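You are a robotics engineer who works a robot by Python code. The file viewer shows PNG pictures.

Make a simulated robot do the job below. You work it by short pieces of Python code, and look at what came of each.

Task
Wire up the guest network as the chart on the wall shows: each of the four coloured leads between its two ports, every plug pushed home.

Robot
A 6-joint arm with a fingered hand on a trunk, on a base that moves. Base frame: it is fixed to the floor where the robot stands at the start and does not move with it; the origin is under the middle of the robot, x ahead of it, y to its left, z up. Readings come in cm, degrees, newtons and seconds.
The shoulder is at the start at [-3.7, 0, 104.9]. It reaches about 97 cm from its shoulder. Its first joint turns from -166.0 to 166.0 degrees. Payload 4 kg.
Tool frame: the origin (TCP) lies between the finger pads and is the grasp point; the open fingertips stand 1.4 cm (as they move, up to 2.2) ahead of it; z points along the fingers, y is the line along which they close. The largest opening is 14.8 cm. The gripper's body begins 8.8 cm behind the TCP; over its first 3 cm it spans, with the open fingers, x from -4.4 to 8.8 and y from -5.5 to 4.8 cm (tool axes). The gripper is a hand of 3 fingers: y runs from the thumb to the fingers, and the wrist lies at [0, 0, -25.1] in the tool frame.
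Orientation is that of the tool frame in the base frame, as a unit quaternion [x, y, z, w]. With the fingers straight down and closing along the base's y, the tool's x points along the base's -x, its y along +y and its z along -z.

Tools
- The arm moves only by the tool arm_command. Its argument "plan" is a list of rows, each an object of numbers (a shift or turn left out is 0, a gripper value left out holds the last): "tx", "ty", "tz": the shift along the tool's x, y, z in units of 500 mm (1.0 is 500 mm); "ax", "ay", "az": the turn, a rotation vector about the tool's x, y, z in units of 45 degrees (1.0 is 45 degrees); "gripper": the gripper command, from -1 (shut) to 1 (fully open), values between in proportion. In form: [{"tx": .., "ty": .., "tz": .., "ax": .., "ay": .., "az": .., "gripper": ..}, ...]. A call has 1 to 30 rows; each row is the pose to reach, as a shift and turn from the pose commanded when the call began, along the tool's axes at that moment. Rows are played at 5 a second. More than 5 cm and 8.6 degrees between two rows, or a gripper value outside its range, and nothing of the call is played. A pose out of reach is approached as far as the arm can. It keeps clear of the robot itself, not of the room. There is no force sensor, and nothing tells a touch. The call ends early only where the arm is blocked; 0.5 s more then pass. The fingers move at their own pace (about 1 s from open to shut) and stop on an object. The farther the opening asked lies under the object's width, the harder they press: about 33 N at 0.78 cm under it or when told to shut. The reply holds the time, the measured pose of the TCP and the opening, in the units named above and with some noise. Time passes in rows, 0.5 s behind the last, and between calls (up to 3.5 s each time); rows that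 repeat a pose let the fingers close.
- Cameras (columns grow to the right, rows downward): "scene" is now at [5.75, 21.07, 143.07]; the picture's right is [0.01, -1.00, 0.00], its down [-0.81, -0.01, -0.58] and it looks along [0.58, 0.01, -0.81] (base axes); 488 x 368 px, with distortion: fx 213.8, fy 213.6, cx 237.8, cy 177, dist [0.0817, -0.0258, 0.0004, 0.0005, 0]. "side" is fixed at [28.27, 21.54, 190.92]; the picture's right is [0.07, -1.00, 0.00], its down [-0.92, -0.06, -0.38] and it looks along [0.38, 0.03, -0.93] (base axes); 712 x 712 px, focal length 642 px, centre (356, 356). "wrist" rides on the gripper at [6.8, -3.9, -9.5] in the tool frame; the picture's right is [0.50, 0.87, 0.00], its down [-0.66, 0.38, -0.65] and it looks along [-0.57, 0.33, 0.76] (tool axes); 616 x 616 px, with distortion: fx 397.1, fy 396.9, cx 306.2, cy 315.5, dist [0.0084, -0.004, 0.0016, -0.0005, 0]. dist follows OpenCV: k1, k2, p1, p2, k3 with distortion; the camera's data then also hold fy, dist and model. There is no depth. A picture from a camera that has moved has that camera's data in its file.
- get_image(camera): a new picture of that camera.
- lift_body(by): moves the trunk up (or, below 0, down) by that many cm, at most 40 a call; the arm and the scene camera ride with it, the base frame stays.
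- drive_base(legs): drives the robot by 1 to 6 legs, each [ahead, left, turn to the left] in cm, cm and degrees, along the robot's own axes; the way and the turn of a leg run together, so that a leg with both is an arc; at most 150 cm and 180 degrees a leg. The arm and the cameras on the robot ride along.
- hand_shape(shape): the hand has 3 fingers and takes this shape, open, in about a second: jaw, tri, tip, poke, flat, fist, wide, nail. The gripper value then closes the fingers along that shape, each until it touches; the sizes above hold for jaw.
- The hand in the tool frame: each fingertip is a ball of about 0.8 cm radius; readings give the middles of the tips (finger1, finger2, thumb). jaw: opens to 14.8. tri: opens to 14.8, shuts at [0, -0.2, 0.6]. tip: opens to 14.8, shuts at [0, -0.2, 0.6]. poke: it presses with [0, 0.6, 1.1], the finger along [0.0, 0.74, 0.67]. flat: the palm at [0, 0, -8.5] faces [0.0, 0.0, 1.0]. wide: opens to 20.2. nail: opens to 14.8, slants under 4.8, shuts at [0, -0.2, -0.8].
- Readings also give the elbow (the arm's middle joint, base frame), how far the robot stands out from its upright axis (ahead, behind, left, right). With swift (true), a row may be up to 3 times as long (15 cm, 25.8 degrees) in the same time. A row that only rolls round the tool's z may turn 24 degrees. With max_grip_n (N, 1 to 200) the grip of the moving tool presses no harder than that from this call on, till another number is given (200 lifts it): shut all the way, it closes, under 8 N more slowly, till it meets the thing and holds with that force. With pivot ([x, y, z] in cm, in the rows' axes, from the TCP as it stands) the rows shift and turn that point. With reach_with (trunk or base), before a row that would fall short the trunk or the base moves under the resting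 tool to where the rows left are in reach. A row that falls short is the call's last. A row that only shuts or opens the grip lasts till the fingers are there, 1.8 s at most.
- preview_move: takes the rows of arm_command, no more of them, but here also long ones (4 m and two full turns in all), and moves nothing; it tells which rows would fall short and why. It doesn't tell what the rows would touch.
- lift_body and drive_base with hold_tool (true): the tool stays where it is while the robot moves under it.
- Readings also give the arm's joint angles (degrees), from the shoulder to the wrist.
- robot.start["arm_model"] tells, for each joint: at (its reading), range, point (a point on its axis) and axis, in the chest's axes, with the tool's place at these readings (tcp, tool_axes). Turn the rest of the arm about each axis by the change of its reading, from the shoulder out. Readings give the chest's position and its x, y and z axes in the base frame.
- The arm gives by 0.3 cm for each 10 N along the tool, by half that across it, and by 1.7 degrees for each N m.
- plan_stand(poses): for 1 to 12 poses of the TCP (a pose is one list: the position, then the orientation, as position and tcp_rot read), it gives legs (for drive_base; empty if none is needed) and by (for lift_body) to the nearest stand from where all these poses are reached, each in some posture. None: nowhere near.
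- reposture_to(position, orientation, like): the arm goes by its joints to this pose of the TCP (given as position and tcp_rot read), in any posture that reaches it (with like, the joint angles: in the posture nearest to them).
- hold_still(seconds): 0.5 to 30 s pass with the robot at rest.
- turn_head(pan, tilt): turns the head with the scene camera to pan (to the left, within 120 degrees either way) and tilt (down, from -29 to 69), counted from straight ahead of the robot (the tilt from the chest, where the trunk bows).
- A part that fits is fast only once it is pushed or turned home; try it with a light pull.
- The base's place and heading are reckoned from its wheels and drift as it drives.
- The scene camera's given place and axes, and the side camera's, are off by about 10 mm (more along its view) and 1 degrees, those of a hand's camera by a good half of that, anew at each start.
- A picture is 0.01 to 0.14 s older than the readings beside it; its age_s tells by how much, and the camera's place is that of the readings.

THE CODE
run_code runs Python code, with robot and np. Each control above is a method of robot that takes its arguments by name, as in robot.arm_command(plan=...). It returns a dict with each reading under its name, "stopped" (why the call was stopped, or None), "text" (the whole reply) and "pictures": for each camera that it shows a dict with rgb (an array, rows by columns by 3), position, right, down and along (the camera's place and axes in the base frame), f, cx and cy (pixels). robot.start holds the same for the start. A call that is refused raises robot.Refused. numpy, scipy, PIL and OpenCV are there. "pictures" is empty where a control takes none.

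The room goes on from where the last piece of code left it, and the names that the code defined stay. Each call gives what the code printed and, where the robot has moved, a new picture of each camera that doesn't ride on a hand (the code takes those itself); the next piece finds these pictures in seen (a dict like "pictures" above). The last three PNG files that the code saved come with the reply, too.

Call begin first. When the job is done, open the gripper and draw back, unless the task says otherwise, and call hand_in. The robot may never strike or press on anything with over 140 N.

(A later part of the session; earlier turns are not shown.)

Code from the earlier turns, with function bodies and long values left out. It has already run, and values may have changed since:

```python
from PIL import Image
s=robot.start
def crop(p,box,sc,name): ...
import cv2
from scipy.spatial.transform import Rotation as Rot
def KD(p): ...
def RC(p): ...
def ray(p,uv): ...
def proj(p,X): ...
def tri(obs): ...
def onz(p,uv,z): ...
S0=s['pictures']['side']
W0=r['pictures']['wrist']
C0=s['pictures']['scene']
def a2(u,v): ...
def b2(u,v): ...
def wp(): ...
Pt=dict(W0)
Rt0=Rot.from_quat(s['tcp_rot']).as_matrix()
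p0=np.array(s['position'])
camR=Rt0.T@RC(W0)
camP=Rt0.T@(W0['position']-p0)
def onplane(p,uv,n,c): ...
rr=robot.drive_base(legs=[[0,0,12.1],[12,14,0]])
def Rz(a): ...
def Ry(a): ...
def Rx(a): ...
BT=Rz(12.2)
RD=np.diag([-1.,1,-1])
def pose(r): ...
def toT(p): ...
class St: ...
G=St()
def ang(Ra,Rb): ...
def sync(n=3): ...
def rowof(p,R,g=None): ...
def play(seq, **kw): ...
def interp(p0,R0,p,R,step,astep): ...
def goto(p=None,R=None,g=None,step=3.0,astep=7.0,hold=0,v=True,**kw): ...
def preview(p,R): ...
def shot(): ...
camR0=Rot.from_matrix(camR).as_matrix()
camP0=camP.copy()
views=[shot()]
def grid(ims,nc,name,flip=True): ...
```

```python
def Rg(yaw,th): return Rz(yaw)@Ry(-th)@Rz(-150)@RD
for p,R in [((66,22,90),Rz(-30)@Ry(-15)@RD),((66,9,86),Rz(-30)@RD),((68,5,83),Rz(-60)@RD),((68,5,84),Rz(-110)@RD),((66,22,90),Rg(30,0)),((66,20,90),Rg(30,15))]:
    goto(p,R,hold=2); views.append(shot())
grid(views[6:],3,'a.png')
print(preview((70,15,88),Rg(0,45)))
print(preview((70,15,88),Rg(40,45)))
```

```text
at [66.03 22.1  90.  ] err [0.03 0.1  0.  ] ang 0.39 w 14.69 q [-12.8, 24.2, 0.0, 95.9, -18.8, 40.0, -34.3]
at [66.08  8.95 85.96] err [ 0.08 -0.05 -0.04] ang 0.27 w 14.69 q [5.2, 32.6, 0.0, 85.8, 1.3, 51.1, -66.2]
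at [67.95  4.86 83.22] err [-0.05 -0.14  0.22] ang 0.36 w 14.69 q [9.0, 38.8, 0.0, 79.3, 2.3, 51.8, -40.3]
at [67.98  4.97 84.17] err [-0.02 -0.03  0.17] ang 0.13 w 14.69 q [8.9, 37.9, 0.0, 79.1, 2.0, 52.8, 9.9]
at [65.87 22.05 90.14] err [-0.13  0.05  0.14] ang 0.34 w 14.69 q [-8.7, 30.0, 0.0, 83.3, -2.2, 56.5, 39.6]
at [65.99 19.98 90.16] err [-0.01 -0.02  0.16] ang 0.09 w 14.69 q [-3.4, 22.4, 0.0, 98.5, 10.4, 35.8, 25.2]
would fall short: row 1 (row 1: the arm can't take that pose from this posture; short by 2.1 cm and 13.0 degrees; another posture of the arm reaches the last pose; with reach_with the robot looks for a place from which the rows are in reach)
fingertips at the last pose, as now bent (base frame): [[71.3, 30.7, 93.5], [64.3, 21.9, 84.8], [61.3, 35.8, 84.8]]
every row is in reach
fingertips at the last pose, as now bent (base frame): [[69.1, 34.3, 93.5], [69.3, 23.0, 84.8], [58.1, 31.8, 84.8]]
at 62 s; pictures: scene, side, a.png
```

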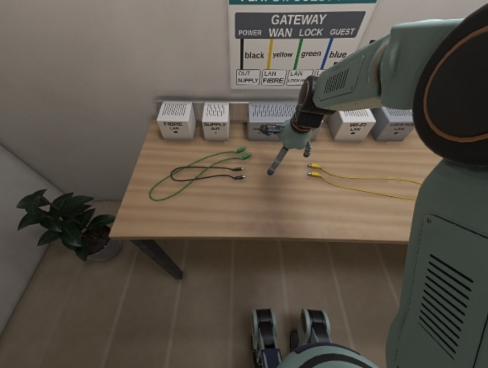

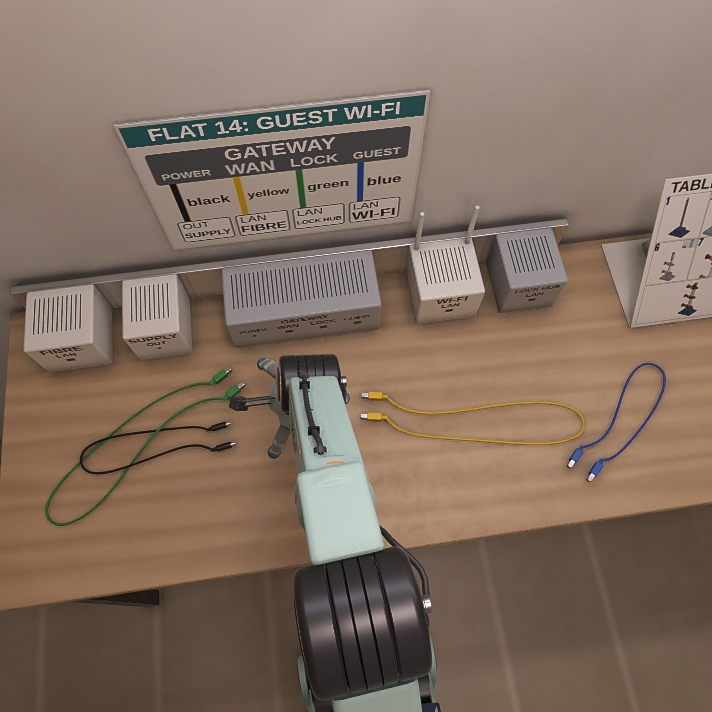

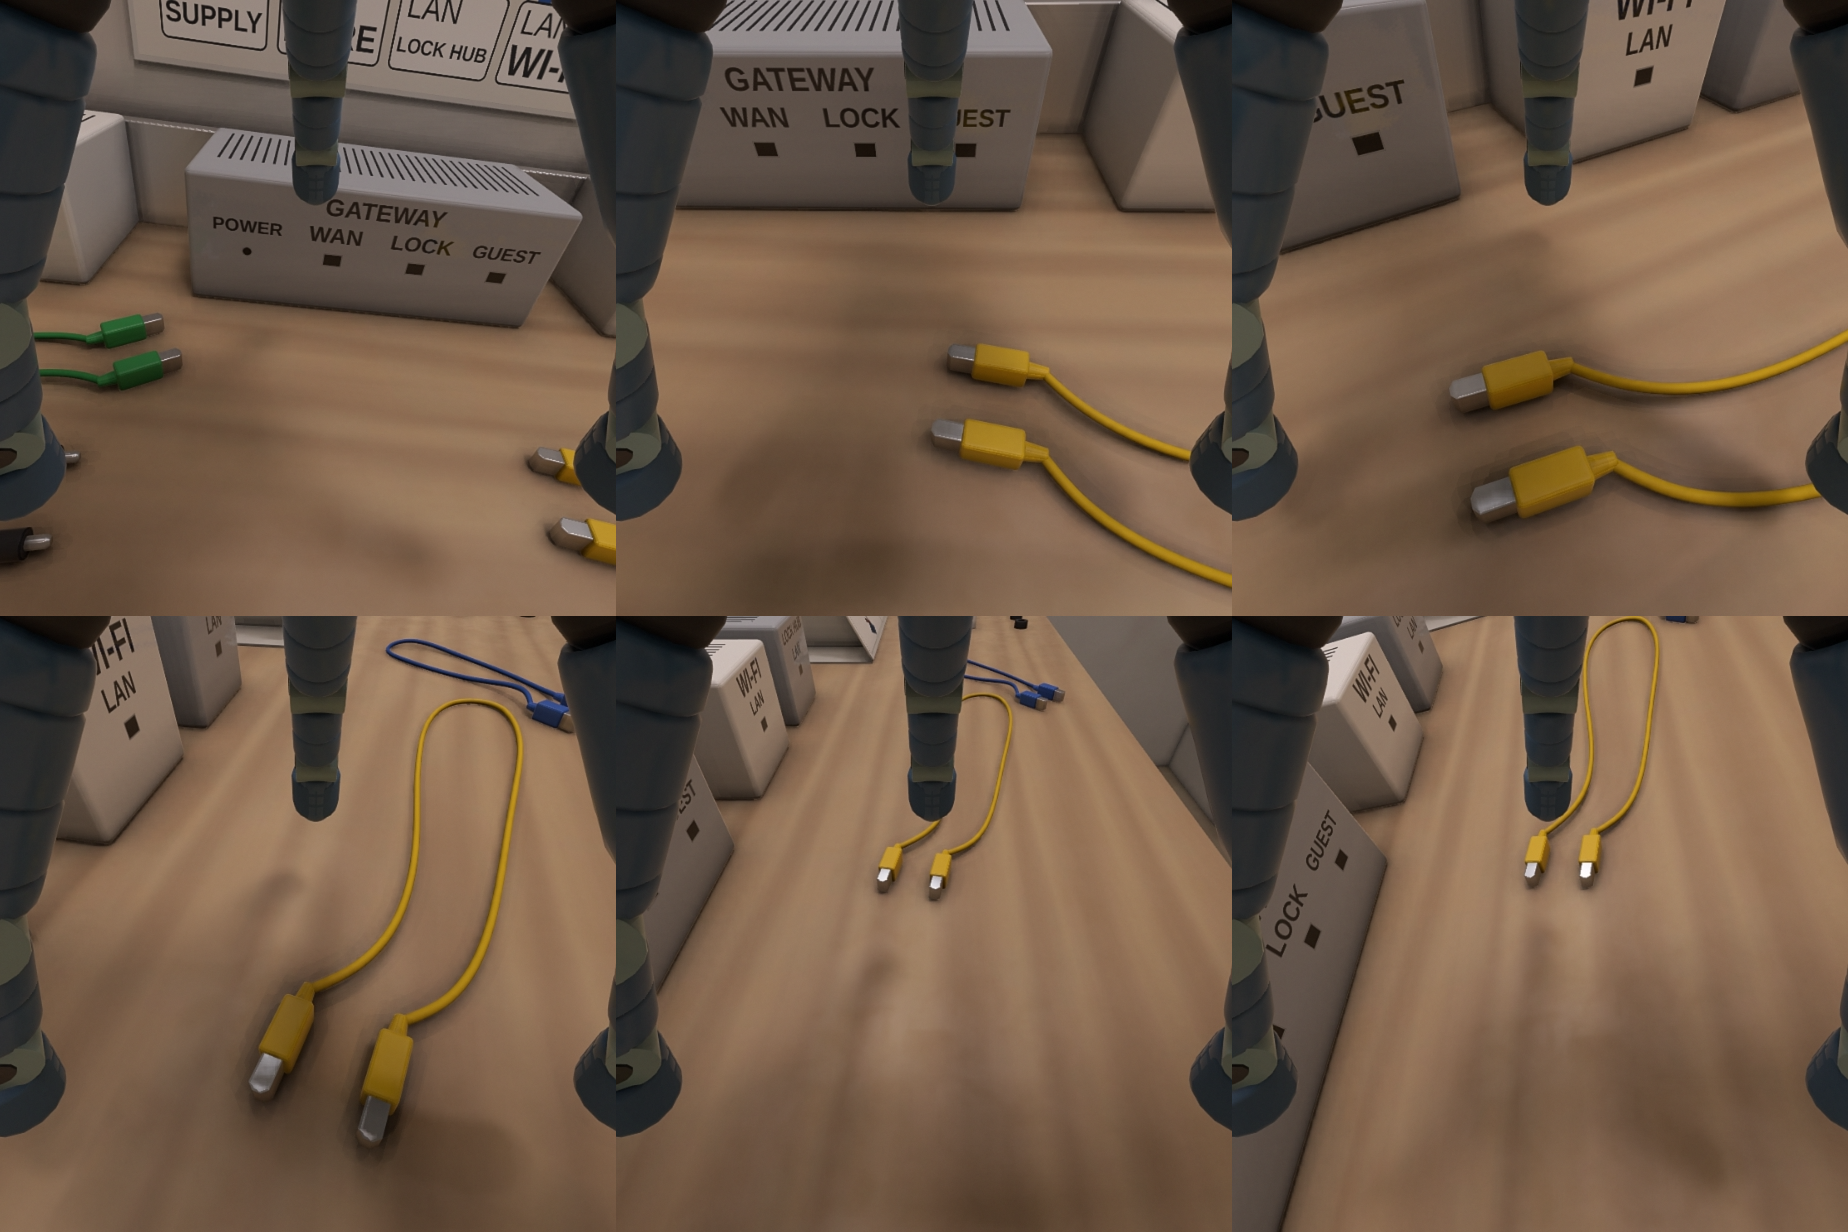

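```python
from scipy.optimize import least_squares
from scipy import ndimage as ndi
PORT={'hub':(83.7,-27.2,81),'wifi':(83.7,-10.7,81),'guest':(83.7,7.2,81),'lock':(83.7,13.7,81),'wan':(83.7,20.2,81),'power':(83.7,26.7,81)}
S0T=toT(S0)
PORT['supply']=tuple(onplane(S0T,a2(399,695),(1,0,0),83.7)); PORT['fibre']=tuple(onplane(S0T,a2(177,724),(1,0,0),83.7))
PORT={k:np.array(v) for k,v in PORT.items()}; print(PORT)
HE=np.zeros(6)
def cam(v,he=None,src='c',d=None):
    he=HE if he is None else he
    Rt,pt=(v['Rc'],v['pc']) if src=='c' else (v['Rt'],v['pt'])
    if d is not None:
        Rt=Rot.from_rotvec(np.radians(d[3:])).as_matrix()@Rt; pt=pt+d[:3]
    Rc=Rt@Rot.from_rotvec(np.radians(he[3:])).as_matrix()@camR0
    q={k:v[k] for k in('f','fy','cx','cy','dist','rgb')}
    q.update(position=pt+Rt@(camP0+he[:3]),right=Rc[:,0],down=Rc[:,1],along=Rc[:,2]); return q
def rectify(q,c,half=(2,2),ppc=30,u=(0,-1,0),w=(0,0,-1)):
    a=np.arange(-half[0]*ppc,half[0]*ppc+1)/ppc; b=np.arange(-half[1]*ppc,half[1]*ppc+1)/ppc
    A,B=np.meshgrid(a,b); X=np.array(c)+A[...,None]*np.array(u)+B[...,None]*np.array(w)
    uv=proj(q,X.reshape(-1,3)).reshape(A.shape+(2,)).astype(np.float32)
    return cv2.remap(q['rgb'],uv[...,0],uv[...,1],cv2.INTER_CUBIC),X
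def findport(q,name,c=None,half=2.0,maxoff=1.3):
    c=PORT[name] if c is None else c
    if (c-q['position'])@q['along']<3: return None
    uv=proj(q,c)[0]
    if not(8<uv[0]<608 and 8<uv[1]<608): return None
    im,X=rectify(q,c,(half,half)); g=im.astype(float).mean(2); bg=np.percentile(g,70)
    lo=np.percentile(g,1.5); m=g<(bg+lo)/2
    lab,n=ndi.label(m); best=None
    for i in range(1,n+1):
        mm=lab==i; ar=mm.sum()/900; ys,xs=np.nonzero(mm); w=(np.ptp(xs)+1)/30;h=(np.ptp(ys)+1)/30
        if xs.min()==0 or ys.min()==0 or xs.max()==g.shape[1]-1 or ys.max()==g.shape[0]-1: continue
        rnd=name in('power','supply')
        ok=(0.2<ar<0.6 and .45<w<.9 and .45<h<.9 and ar/(w*h)>.65) if rnd else (0.9<ar<1.7 and 1.05<w<1.75 and .75<h<1.3 and ar/(w*h)>.72)
        if not ok: continue
        ring=ndi.binary_dilation(mm,iterations=10)&~ndi.binary_dilation(mm,iterations=7)
        if np.percentile(g[ring],5)<0.75*bg: continue
        md=ndi.binary_dilation(mm,iterations=5); wt=np.clip((np.median(g[ring])-g)/(np.median(g[ring])-np.median(g[mm]))*1.4-0.2,0,1)*md
        P=(X*wt[...,None]).sum((0,1))/wt.sum(); d=np.linalg.norm(P-c)
        if d<maxoff and(best is None or d<best[0]): best=(d,P,w,h)
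    if best is None: return None
    return proj(q,best[1])[0],best[1],best[2],best[3]
def collect(views):
    obs=[]
    for i,v in enumerate(views):
        q=cam(v)
        for k in PORT:
            f=findport(q,k)
            if f: obs.append((i,k,f[0])); print(i,k,f[0],f[1],'%.2f %.2f'%f[2:])
    return obs
obs=collect(views)
```

```text
{'hub': array([ 83.7, -27.2,  81. ]), 'wifi': array([ 83.7, -10.7,  81. ]), 'guest': array([83.7,  7.2, 81. ]), 'lock': array([83.7, 13.7, 81. ]), 'wan': array([83.7, 20.2, 81. ]), 'power': array([83.7, 26.7, 81. ]), 'supply': array([83.7 , 44.59, 80.97]), 'fibre': array([83.7 , 60.9 , 80.98])}
0 guest [166.16 369.75] [83.7   6.26 81.4 ] 1.37 0.97
0 lock [218.64 387.56] [83.7  12.89 81.43] 1.33 0.97
0 wan [266.44 403.91] [83.7  19.47 81.48] 1.37 0.97
0 supply [412.69 454.07] [83.7  43.66 81.64] 0.77 0.77
1 guest [251.54 431.89] [83.7   6.16 81.52] 1.37 1.00
1 wan [375.9  433.07] [83.7  19.51 81.68] 1.37 0.97
1 power [437.79 433.73] [83.7  26.11 81.75] 0.70 0.73
2 wan [392.1  423.38] [83.7  19.43 81.83] 1.37 0.97
2 power [469.4  424.37] [83.7  26.05 81.92] 0.70 0.70
3 guest [193.4  408.01] [83.7   6.53 81.74] 1.37 0.97
3 lock [253.13 434.32] [83.7  13.14 81.77] 1.37 0.97
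3 power [349.34 476.92] [83.7  26.22 81.84] 0.70 0.70
4 wan [390.3 410.6] [83.7  19.07 81.31] 1.40 1.00
4 power [460.65 384.82] [83.7  25.87 81.41] 0.70 0.70
7 lock [366.05 465.3 ] [83.7  13.11 81.81] 1.40 0.97
7 wan [465.39 466.02] [83.7  19.86 81.85] 1.40 1.00
8 guest [479.11 471.74] [83.7   6.77 81.86] 1.43 1.00
11 lock [534.82 295.03] [83.7  12.63 81.23] 1.43 1.03
at 62 s; pictures: none, as the robot has not moved
```

```python
for k in PORT: PORT[k]=PORT[k]+np.array([0,-0.7,0.6])
def BA(views,obs,src='c',sp=0.05,sa=0.15,verbose=True):
    names=sorted({k for _,k,_ in obs}); vi=sorted({i for i,_,_ in obs})
    P0=np.array([PORT[k] for k in names])
    def un(x): return x[:6],x[6:6+3*len(names)].reshape(-1,3),x[6+3*len(names):].reshape(-1,6)
    def res(x):
        he,P,D=un(x); cs={i:cam(views[i],he,src,D[j]) for j,i in enumerate(vi)}
        r=[(proj(cs[i],P[names.index(k)])[0]-uv)/0.25 for i,k,uv in obs]
        return np.concatenate(r+[he[:3]/0.5,he[3:]/0.7,(D[:,:3]/sp).ravel(),(D[:,3:]/sa).ravel(),(P-P0).ravel()/3])
    x0=np.concatenate([HE,P0.ravel(),np.zeros(6*len(vi))])
    o=least_squares(res,x0,loss='soft_l1',f_scale=2); he,P,D=un(o.x)
    sd=np.sqrt(np.diag(np.linalg.inv(o.jac.T@o.jac)))
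    if verbose:
        print(src,'cost',o.cost,'n',len(obs),'he',he,'sd',sd[:6],'rms px',0.25*np.sqrt(np.mean(o.fun[:2*len(obs)]**2)),'D rms',D.std(0))
        for j,k in enumerate(names): print('  ',k,P[j],sd[6+3*j:9+3*j],sum(1 for o_ in obs if o_[1]==k))
    return he,dict(zip(names,P)),dict(zip(vi,D))
def collect(views,maxoff=1.3):
    obs=[]
    for i,v in enumerate(views):
        q=cam(v)
        for k in PORT:
            f=findport(q,k,half=1.8,maxoff=maxoff)
            if f: obs.append((i,k,f[0]))
    return obs
for it in range(2):
    obs=collect(views)
    he,P,D=BA(views,obs,'c'); BA(views,obs,'m',0.1,0.2)
    HE=he; PORT.update(P)
print([(i,k) for i,k,_ in obs])
```

```text
c cost 14.724819250390402 n 32 he [-0.27  0.45  0.25 -0.39 -0.19 -0.19] sd [0.1  0.12 0.27 0.19 0.16 0.23] rms px 0.05167122139402056 D rms [0.02 0.04 0.02 0.1  0.09 0.13]
   fibre [83.25 59.24 82.65] [0.34 0.37 0.34] 2
   guest [82.64  6.85 82.55] [0.09 0.1  0.26] 6
   lock [82.68 13.23 82.59] [0.08 0.1  0.26] 6
   power [82.87 26.02 82.59] [0.12 0.1  0.26] 6
   supply [83.08 43.36 82.61] [0.23 0.16 0.29] 3
   wan [82.77 19.62 82.6 ] [0.09 0.1  0.26] 7
   wifi [ 82.31 -10.48  82.6 ] [0.24 0.18 0.29] 2
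m cost 5.434392452966886 n 32 he [-0.2   0.47 -0.02 -0.69 -0.34  0.07] sd [0.14 0.15 0.33 0.24 0.21 0.3 ] rms px 0.029890565143703765 D rms [0.03 0.05 0.03 0.04 0.05 0.05]
   fibre [83.51 59.29 83.06] [0.45 0.47 0.42] 2
   guest [82.47  6.81 82.93] [0.12 0.14 0.33] 6
   lock [82.58 13.18 82.96] [0.11 0.14 0.33] 6
   power [82.84 25.93 82.99] [0.16 0.15 0.33] 6
   supply [83.21 43.32 83.  ] [0.31 0.23 0.37] 3
   wan [82.7  19.55 82.98] [0.13 0.14 0.33] 7
   wifi [ 82.15 -10.48  82.88] [0.32 0.25 0.37] 2
c cost 18.452131913733893 n 39 he [-0.27  0.31  0.1  -0.56 -0.17 -0.2 ] sd [0.08 0.08 0.22 0.12 0.13 0.19] rms px 0.06557123190912337 D rms [0.02 0.05 0.02 0.12 0.09 0.11]
   fibre [83.13 59.05 82.99] [0.32 0.36 0.29] 2
   guest [82.51  6.79 82.77] [0.06 0.08 0.21] 9
   lock [82.6  13.17 82.78] [0.06 0.08 0.21] 6
   power [82.81 25.95 82.8 ] [0.11 0.08 0.21] 6
   supply [82.99 43.25 82.88] [0.21 0.15 0.24] 3
   wan [82.71 19.55 82.79] [0.08 0.08 0.21] 7
   wifi [ 82.3  -10.59  82.69] [0.12 0.11 0.22] 6
m cost 5.652929564617868 n 39 he [-0.23  0.45 -0.04 -0.6  -0.4   0.01] sd [0.11 0.11 0.3  0.15 0.18 0.26] rms px 0.027987727029303782 D rms [0.03 0.04 0.05 0.05 0.06 0.06]
   fibre [83.46 59.21 83.03] [0.41 0.45 0.38] 2
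   guest [82.47  6.78 83.  ] [0.09 0.12 0.3 ] 9
   lock [82.59 13.14 83.  ] [0.09 0.12 0.3 ] 6
   power [82.83 25.89 83.01] [0.14 0.12 0.3 ] 6
   supply [83.19 43.27 82.99] [0.28 0.2  0.33] 3
   wan [82.71 19.51 83.01] [0.11 0.12 0.3 ] 7
   wifi [ 82.15 -10.49  83.01] [0.17 0.16 0.31] 6
[(0, 'guest'), (0, 'lock'), (0, 'wan'), (0, 'supply'), (0, 'fibre'), (1, 'wifi'), (1, 'guest'), (1, 'wan'), (1, 'power'), (2, 'guest'), (2, 'wan'), (2, 'power'), (3, 'guest'), (3, 'lock'), (3, 'power'), (3, 'supply'), (3, 'fibre'), (4, 'wifi'), (4, 'wan'), (4, 'power'), (5, 'guest'), (5, 'lock'), (5, 'wan'), (5, 'power'), (5, 'supply'), (6, 'guest'), (6, 'lock'), (6, 'wan'), (6, 'power'), (7, 'lock'), (7, 'wan'), (8, 'wifi'), (8, 'guest'), (9, 'wifi'), (10, 'wifi'), (10, 'guest'), (11, 'wifi'), (11, 'guest'), (11, 'lock')]
at 62 s; pictures: none, as the robot has not moved
```

```python
HE,P,D=BA(views,obs,'m',0.05,0.1); PORT.update(P)
_cam=cam
def cam(v,he=None,src='m',d=None): return _cam(v,he,src,d)
AM=s['arm_model']; JI=[0,1,3,4,5,6]
def fk_chest(q):
    R=np.eye(3);t=np.zeros(3); pts=[]
    for j in range(7):
        pts.append(R@np.array(AM['point'][j])+t)
        if j==2: continue
        a=np.array(AM['axis'][j]);a=a/np.linalg.norm(a);c=np.array(AM['point'][j])
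        Rj=Rot.from_rotvec(a*np.radians(q[j]-AM['at'][j])).as_matrix()
        t=t+R@(c-Rj@c);R=R@Rj
    return R@np.array(AM['tcp'])+t,R@Rot.from_matrix(np.array(AM['tool_axes']).T).as_matrix(),np.array(pts)
def chest(r=None):
    r=r or G.last
    return BT.T@np.array(r['chest position']),BT.T@Rot.from_matrix(np.array(r['chest axes']).T).as_matrix()
def fk(q,ch=None):
    c,Rc=ch or chest(); p,R,pts=fk_chest(q); return c+Rc@p,Rc@R,c+pts@Rc.T
def ik(p,R,q0,ch=None):
    q0=np.array(q0,float)
    def res(x):
        q=q0.copy();q[JI]=x;a,b,_=fk(q,ch)
        return np.concatenate([a-p,20*Rot.from_matrix(R.T@b).as_rotvec()])
    o=least_squares(res,q0[JI],method='lm');q=q0.copy();q[JI]=o.x
    return q,round(float(np.linalg.norm(o.fun)),2)
print(fk(G.last['joint angles'])[0],pose(G.last)[0])
print('leg',tri([(S0,(404,695)),(C0,(264,312))]))
c,Rc=chest()
for dn,dz in[(0,0),(0,11),(6,11)]:
    print(dn,dz)
    for nm,p,R in[('hub',(80,-27,84),Rg(0,48)),('lock',(80,13,84),Rg(0,48)),('fibre',(80,59,84),Rg(0,48)),('ypick',(69,5,79),Rg(78,48)),('gpick',(72,32,79),Rg(-65,48)),('kpick',(64,33,79),Rg(-85,48)),('bpick',(55,-29,79),Rg(140,48))]:
        print('  ',nm,*ik(np.array(p,float),R,[0,25,0,100,0,-25,60],(c+[dn,0,dz],Rc)))
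for v in views[8:10]:
    pass
crop(views[8]['rgb'][::-1,::-1],(200,330,440,540),5,'a.png')
crop(views[9]['rgb'][::-1,::-1],(220,340,460,550),5,'b.png')
```

```text
m cost 15.604532419075902 n 39 he [-0.22  0.49 -0.07 -0.61 -0.45  0.08] sd [0.06 0.07 0.21 0.09 0.11 0.15] rms px 0.056820610780086274 D rms [0.02 0.04 0.05 0.04 0.05 0.05]
   fibre [83.59 59.33 83.04] [0.27 0.32 0.26] 2
   guest [82.46  6.78 83.06] [0.05 0.07 0.2 ] 9
   lock [82.58 13.14 83.07] [0.06 0.07 0.2 ] 6
   power [82.85 25.89 83.07] [0.09 0.07 0.2 ] 6
   supply [83.23 43.27 83.04] [0.17 0.12 0.22] 3
   wan [82.71 19.51 83.07] [0.07 0.07 0.2 ] 7
   wifi [ 82.12 -10.45  83.09] [0.1  0.1  0.21] 6
[65.89 19.99 90.16] [65.99 19.98 90.16]
leg (array([13.55,  9.79, 30.82]), [0.05, 0.05])
0 0
   hub [  37.6    58.38    0.     56.1  -110.9   -33.93  152.52] 0.0
   lock [  0.91  37.54   0.    97.7   -3.95 -13.57  63.23] 0.0
   fibre [-40.6   64.34   0.    44.08 118.04 -38.67 -40.24] 0.0
   ypick [  25.16   55.69    0.     69.28 -125.66  -72.07  106.05] 0.0
   gpick [-31.89  60.66   0.    59.33 122.86 -71.92   6.05] 0.0
   kpick [-34.64  60.95   0.    59.29 134.13 -84.57  19.14] 0.0
   bpick [  41.82   80.07    0.     12.1  -175.45 -113.09   56.63] 7.11
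0 11
   hub [  36.6    70.91    0.     49.01 -102.73  -31.49  143.37] 0.0
   lock [  0.88  51.18   0.    93.07  -2.34 -22.56  61.57] 0.0
   fibre [-39.57  78.05   0.    33.9  114.11 -36.25 -35.74] 0.0
   ypick [  24.43   69.34    0.     60.47 -123.92  -68.82  102.19] 0.0
   gpick [-31.02  74.75   0.    48.84 121.47 -69.37   8.86] 0.0
   kpick [-33.7   75.04   0.    48.79 133.38 -81.51  21.19] 0.0
   bpick [  40.91   87.75    0.     12.1  -175.14 -102.77   56.97] 8.05
6 11
   hub [ 39.77  63.47   0.    67.31 -87.03 -33.18 122.67] 0.0
   lock [  1.01  46.99   0.   106.24  -1.93 -31.55  60.98] 0.0
   fibre [-42.79  67.86   0.    57.72  96.24 -35.4  -11.89] 0.0
   ypick [  26.78   63.03    0.     77.39 -121.33  -64.48   91.48] 0.0
   gpick [-33.76  67.17   0.    68.07 118.56 -65.37  20.95] 0.0
   kpick [-36.65  67.71   0.    67.48 133.25 -75.37  31.23] 0.0
   bpick [  43.57   89.52    0.     12.1  -177.31 -107.4    53.8 ] 5.28
at 62 s; pictures: a.png, b.png
```

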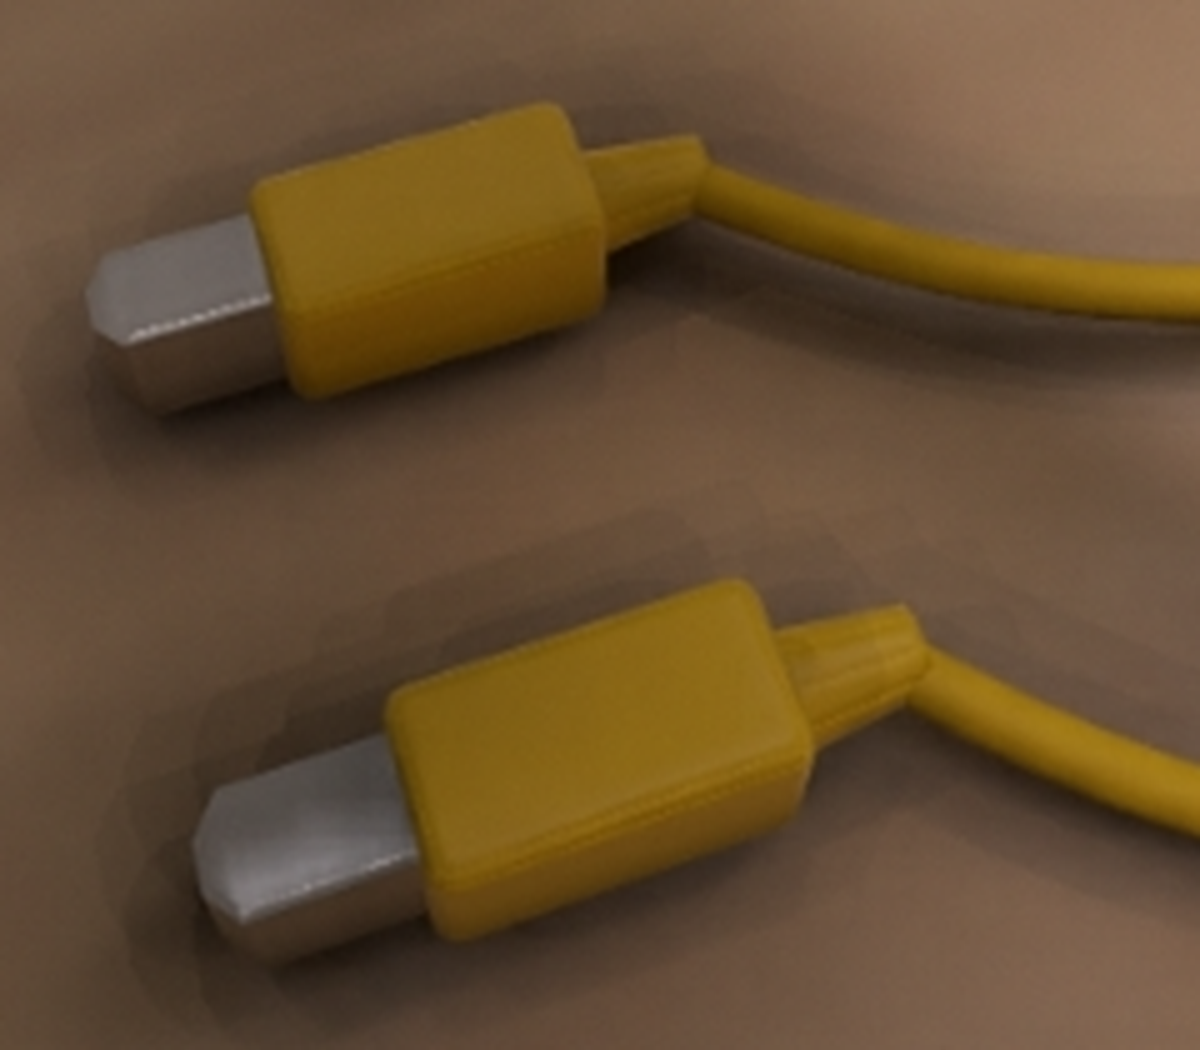

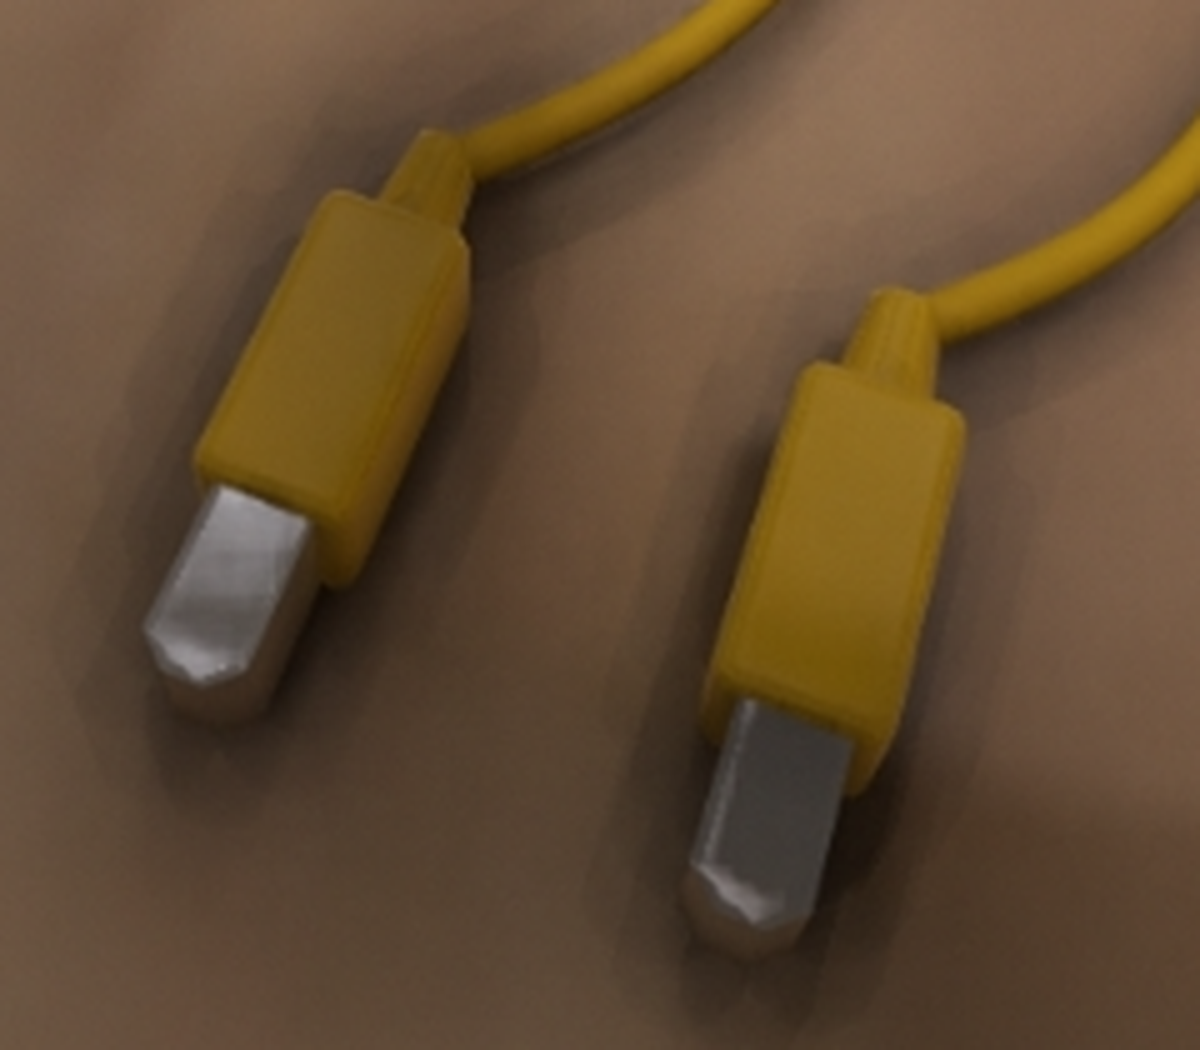

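```python
from scipy.spatial import ConvexHull
import itertools
def rbox(x0,x1,W,H,r=0.12):
    dirs=np.array([d for d in itertools.product([0,0.5,1],repeat=3) if max(d)==1]);dirs=dirs/np.linalg.norm(dirs,axis=1)[:,None]
    out=[]
    for sx,sy,sz in itertools.product([-1,1],repeat=3):
        c=np.array([(x0+x1)/2+sx*((x1-x0)/2-r),sy*(W/2-r),sz*(H/2-r)])
        out.append(c+r*dirs*[sx,sy,sz])
    return np.vstack(out)
def ring(x,r,n=20):
    a=np.arange(n)*2*np.pi/n; return np.c_[np.full(n,x),r*np.cos(a),r*np.sin(a)]
def rect(x,w,h): return np.array([[x,w/2,h/2],[x,-w/2,h/2],[x,-w/2,-h/2],[x,w/2,-h/2]])
# plug frame: origin at the middle of the body's front face, x toward the tip
def parts(m):
    if m.get('round'):
        return [np.vstack([ring(0,m['W']/2),ring(-m['L'],m['W']/2)]),np.vstack([ring(-m['L'],m['b0']),ring(-m['L']-m['bl'],m['b1'])]),np.vstack([ring(0,m['w']/2),ring(m['l']-m['tl'],m['w']/2),ring(m['l'],m['w']/2-m['tc'])])]
    return [rbox(-m['L'],0,m['W'],m['H']),np.vstack([ring(-m['L'],m['b0']),ring(-m['L']-m['bl'],m['b1'])]),
            np.vstack([rect(0,m['w'],m['h']),rect(m['l']-m['tl'],m['w'],m['h']),rect(m['l'],m['w']-2*m['tc'],m['h']-2*m['tc'])])]
def hull2(uv): return uv[ConvexHull(uv).vertices]
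def sdpoly(H,P):
    A=H;B=np.roll(H,-1,0);E=B-A
    D=P[:,None]-A[None];tt=np.clip((D*E).sum(2)/np.maximum((E*E).sum(1),1e-12),0,1)
    d=np.linalg.norm(D-tt[...,None]*E,axis=2).min(1)
    ins=((E[None,:,0]*D[...,1]-E[None,:,1]*D[...,0])>=0).all(1)
    return np.where(ins,-d,d)
def colmap(rgb,col):
    f=rgb.astype(float)+1;R_,G_,B_=f[...,0],f[...,1],f[...,2]
    if col=='y': return ((G_-B_)/(G_+B_)-0.42)/0.25
    if col=='g': return ((G_-R_)/(G_+R_)-0.08)/0.2
    if col=='b': return ((B_-R_)/(B_+R_)-0.1)/0.3
    if col=='k': return (60-R_)/35
def contour(q,col,uv0,rad):
    m=colmap(q['rgb'],col); x0,y0=int(max(0,uv0[0]-rad)),int(max(0,uv0[1]-rad))
    sub=m[y0:int(uv0[1]+rad),x0:int(uv0[0]+rad)]
    pts=[]
    a,b=sub[:,:-1],sub[:,1:];ys,xs=np.nonzero(a*b<0);pts.append(np.c_[xs+a[ys,xs]/(a[ys,xs]-b[ys,xs]),ys])
    a,b=sub[:-1],sub[1:];ys,xs=np.nonzero(a*b<0);pts.append(np.c_[xs,ys+a[ys,xs]/(a[ys,xs]-b[ys,xs])])
    return np.vstack(pts)+[x0,y0]
def PR(x): return Rz(x[3])@Ry(-x[4])@Rx(x[5])   # yaw, pitch up, roll
def hulls(q,x,m): return [hull2(proj(q,x[:3]+P_@PR(x).T)) for P_ in parts(m)]
def overlay(q,xs,m,c=None,rad=None,sc=None,extra=None,flip=True,size=600):
    xs=np.atleast_2d(xs); c=xs[0][:3]+PR(xs[0])@[-0.8,0,0] if c is None else np.array(c)
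    uv=proj(q,c)[0]; rad=rad or 3.6*q['f']/np.linalg.norm(c-q['position']); sc=size/2/rad
    sg=-1 if flip else 1
    M=np.array([[sg*sc,0,size/2-sg*sc*uv[0]],[0,sg*sc,size/2-sg*sc*uv[1]]])
    im=cv2.warpAffine(q['rgb'],M,(size,size),flags=cv2.INTER_CUBIC)
    im=(255*(im/255.)**0.75).astype(np.uint8)
    tr=lambda P:(P@M[:,:2].T+M[:,2])
    if m is not None:
      for x in xs:
        for H in hulls(q,x,m): cv2.polylines(im,[np.round(tr(H)*16).astype(np.int32)],True,(255,0,255),1,cv2.LINE_AA,4)
    for E in extra or []: cv2.polylines(im,[np.round(tr(proj(q,E))*16).astype(np.int32)],True,(0,255,255),1,cv2.LINE_AA,4)
    return im
MD=dict(L=2.6,W=1.4,H=1.4,b0=0.42,b1=0.27,bl=1.0,l=1.5,w=0.9,h=0.9,tl=0.3,tc=0.25)
def fl(u,v,x0=0,y0=0,sc=1): return (615-((u+.5)/sc-.5+x0),615-((v+.5)/sc-.5+y0))
qs={i:cam(views[i],d=D.get(i)) for i in range(len(views))}
for nm,a,b in[('ff',(388,690),(712,672)),('rf',(745,578),(805,362)),('rn',(812,745),(968,412)),('fn',(435,885),(895,735)),('nose n',(240,920),(810,915)),('nose f',(215,792),(692,868)),('nose n0',(418,848),(850,742)),('nose f0',(386,736),(738,702))]:
    print(nm,*tri([(qs[8],fl(*a,200,330,5)),(qs[9],fl(*b,220,340,5))]))
```

```text
ff [66.13  7.55 79.66] [0.04, 0.04]
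rf [65.61  5.14 79.56] [0.05, 0.05]
rn [64.45  5.46 79.83] [0.04, 0.04]
fn [64.92  7.83 79.9 ] [0.06, 0.06]
nose n [65.39  8.91 79.65] [0.05, 0.05]
nose f [66.15  8.75 79.58] [0.04, 0.04]
nose n0 [65.19  7.83 79.67] [0.03, 0.03]
nose f0 [65.92  7.67 79.53] [0.05, 0.05]
at 62 s; pictures: none, as the robot has not moved
```

```python
def resid(q,x,m,C):
    Hs=hulls(q,x,m); sd=[sdpoly(H,C) for H in Hs]
    return np.minimum(sd[0],sd[1]),sd[2]
def selpts(q,x,m,col,tol):
    uv=proj(q,x[:3]+PR(x)@[-1.5,0,0])[0]; rad=3.2*q['f']/np.linalg.norm(x[:3]-q['position'])
    if not(0<uv[0]<616 and 0<uv[1]<616): return np.zeros((0,2))
    C=contour(q,col,uv,rad)
    if len(C)==0: return C
    d,dn=resid(q,x,m,C); e=proj(q,x[:3]+PR(x)@[-m['L']-m['bl'],0,0])[0]
    return C[(abs(d)<tol)&(dn>1.5)&(np.linalg.norm(C-e,axis=1)>0.5*rad/3.2)]
xs=np.array([[65.53,7.72,79.1,78,0,0],[69.6,6.9,79.1,78,0,0]])
xs[1,:3]=onz(qs[8],fl(268,290,200,330,5),79.5)+[0,0,-.4]
keys=['L','W','H','b0','b1']; use=[0,1,2,3,4,7,8,9,10,11]
for tol in(6,4,2.5,2):
    Cs={(i,j):selpts(qs[i],xs[j],MD,'y',tol) for i in use for j in range(2)}
    def f(z):
        m=dict(MD);m.update(zip(keys,z[12:]));X=z[:12].reshape(2,6)
        return np.concatenate([resid(qs[i],X[j],m,C)[0] for(i,j),C in Cs.items() if len(C)])
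    o=least_squares(f,np.r_[xs.ravel(),[MD[k] for k in keys]],loss='soft_l1',f_scale=0.7,diff_step=None,x_scale=np.r_[[1,1,1,20,20,20]*2,[1]*5])
    xs=o.x[:12].reshape(2,6);MD.update(zip(keys,o.x[12:]));print(xs,MD,np.std(o.fun))
grid([overlay(qs[i],xs[j],MD,size=500) for i,j in[(8,0),(8,1),(9,0),(9,1),(7,0),(11,0)]],3,'a.png',False)
for i in(1,2,7):
    pass
print('table',onplane(qs[7],fl(200,209),(1,-0.0185,0),82.46-.0185*6.78),onplane(qs[2],fl(300,236),(1,-0.0185,0),82.46-.0185*6.78),'top',onplane(qs[7],fl(200,55),(1,-0.0185,0),82.46-.0185*6.78))
```

```text
[[65.57  7.75 78.76 77.49 -0.32  0.75]
 [69.4   6.91 78.91 77.82  1.02  4.51]] {'L': np.float64(2.568277418319255), 'W': np.float64(1.2602326351345206), 'H': np.float64(1.3391569525115439), 'b0': np.float64(0.35122206502261727), 'b1': np.float64(0.40154733897493083), 'bl': 1.0, 'l': 1.5, 'w': 0.9, 'h': 0.9, 'tl': 0.3, 'tc': 0.25} 1.3050214907352717
[[65.58  7.75 78.72 77.66 -0.43 -1.11]
 [69.44  6.91 78.83 77.88  0.62  0.6 ]] {'L': np.float64(2.5743795430768883), 'W': np.float64(1.2601098196315084), 'H': np.float64(1.3992302657442164), 'b0': np.float64(0.29373449065518953), 'b1': np.float64(0.5009254666418046), 'bl': 1.0, 'l': 1.5, 'w': 0.9, 'h': 0.9, 'tl': 0.3, 'tc': 0.25} 0.9852401848945322
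[[65.58  7.75 78.72 77.67 -0.33 -1.06]
 [69.45  6.92 78.83 77.91  0.58  0.83]] {'L': np.float64(2.5722320029268193), 'W': np.float64(1.2643301517043217), 'H': np.float64(1.390585434470399), 'b0': np.float64(0.2931671720298177), 'b1': np.float64(0.5071090950661428), 'bl': 1.0, 'l': 1.5, 'w': 0.9, 'h': 0.9, 'tl': 0.3, 'tc': 0.25} 0.8178177592499785
[[65.58  7.75 78.72 77.7  -0.09 -1.02]
 [69.45  6.92 78.82 77.9   0.46  1.  ]] {'L': np.float64(2.563759151143979), 'W': np.float64(1.267055205002827), 'H': np.float64(1.3848447518245544), 'b0': np.float64(0.2969913749540337), 'b1': np.float64(0.5019433002708383), 'bl': 1.0, 'l': 1.5, 'w': 0.9, 'h': 0.9, 'tl': 0.3, 'tc': 0.25} 0.7395969242977642
table [82.65 17.24 78.53] [82.58 13.28 78.51] top [82.61 15.15 88.4 ]
at 62 s; pictures: a.png
```

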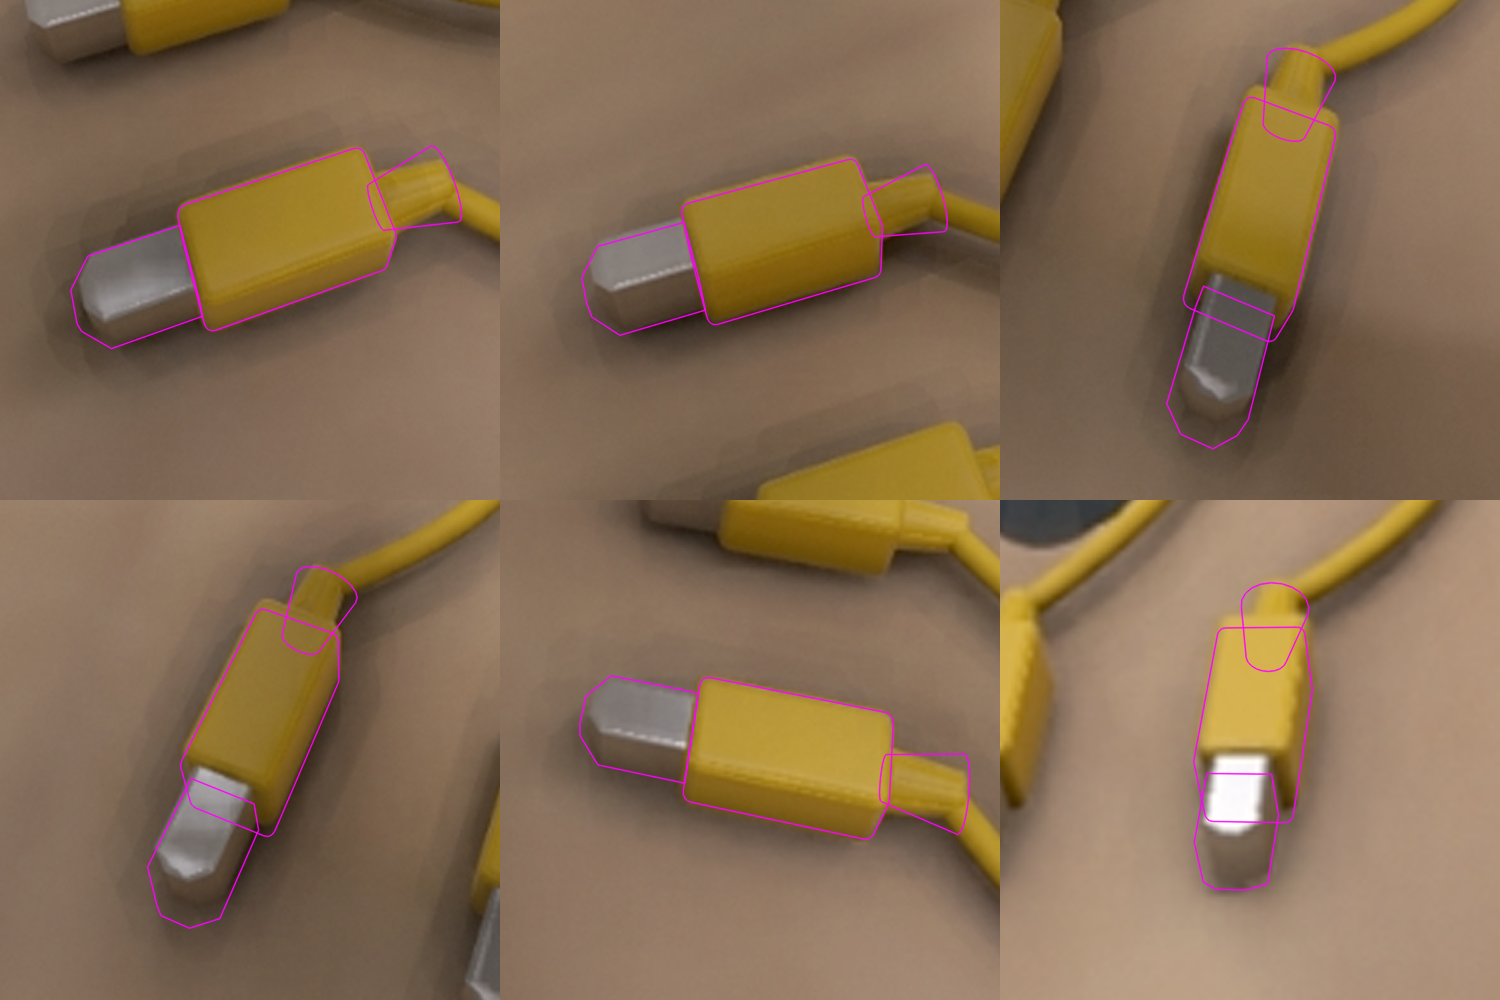

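```python
MD=dict(L=2.5,W=1.2,H=1.55,b0=0.40,b1=0.26,bl=1.0,l=1.4,w=0.78,h=1.15,tl=0.3,tc=0.25)
xs=np.array([[65.53,7.72,79.2,78,0,0],[69.25,6.93,79.2,78,0,0]])
keys=['L','W','H']
for tol in(8,5,3,2.5,2):
    Cs={(i,j):selpts(qs[i],xs[j],MD,'y',tol) for i in use for j in range(2)}
    def f(z):
        m=dict(MD);m.update(zip(keys,z[12:]));X=z[:12].reshape(2,6)
        return np.concatenate([resid(qs[i],X[j],m,C)[0] for(i,j),C in Cs.items() if len(C)])
    o=least_squares(f,np.r_[xs.ravel(),[MD[k] for k in keys]],loss='soft_l1',f_scale=0.7,x_scale=np.r_[[1,1,1,20,20,20]*2,[1]*3])
    xs=o.x[:12].reshape(2,6);MD.update(zip(keys,o.x[12:]));print(xs,o.x[12:],np.std(o.fun))
grid([overlay(qs[i],xs[j],MD,size=500) for i,j in[(8,0),(8,1),(9,0),(9,1),(7,0),(11,0)]],3,'a.png',False)
grid([overlay(qs[i],xs[0],None,c=c,size=500,rad=rad) for i,c,rad in[(6,(74,29,79),70),(4,(74,29,79),70),(5,(74,29,79),70),(4,(65,30,79),70),(8,PORT['guest'],30),(7,PORT['lock'],30)]],3,'b.png',False)
```

```text
[[65.58  7.76 78.76 77.22 -0.5   0.84]
 [69.46  6.9  78.83 77.1   0.04  2.38]] [2.61 1.25 1.38] 1.7144341940337626
[[65.58  7.74 78.73 77.45 -0.45 -0.14]
 [69.43  6.89 78.84 78.08  0.91  1.38]] [2.57 1.26 1.38] 1.206105657911916
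[[65.58  7.75 78.73 77.63 -0.14 -0.43]
 [69.43  6.91 78.85 78.2   1.09  1.04]] [2.56 1.27 1.38] 0.8212736559581961
[[65.58  7.75 78.73 77.82  0.32 -1.11]
 [69.44  6.91 78.84 78.2   0.99  0.77]] [2.56 1.26 1.4 ] 0.7657301564118488
[[65.58  7.75 78.73 77.78  0.22 -1.04]
 [69.44  6.91 78.83 78.08  0.56  1.02]] [2.55 1.27 1.39] 0.6986726115255796
at 62 s; pictures: a.png, b.png
```

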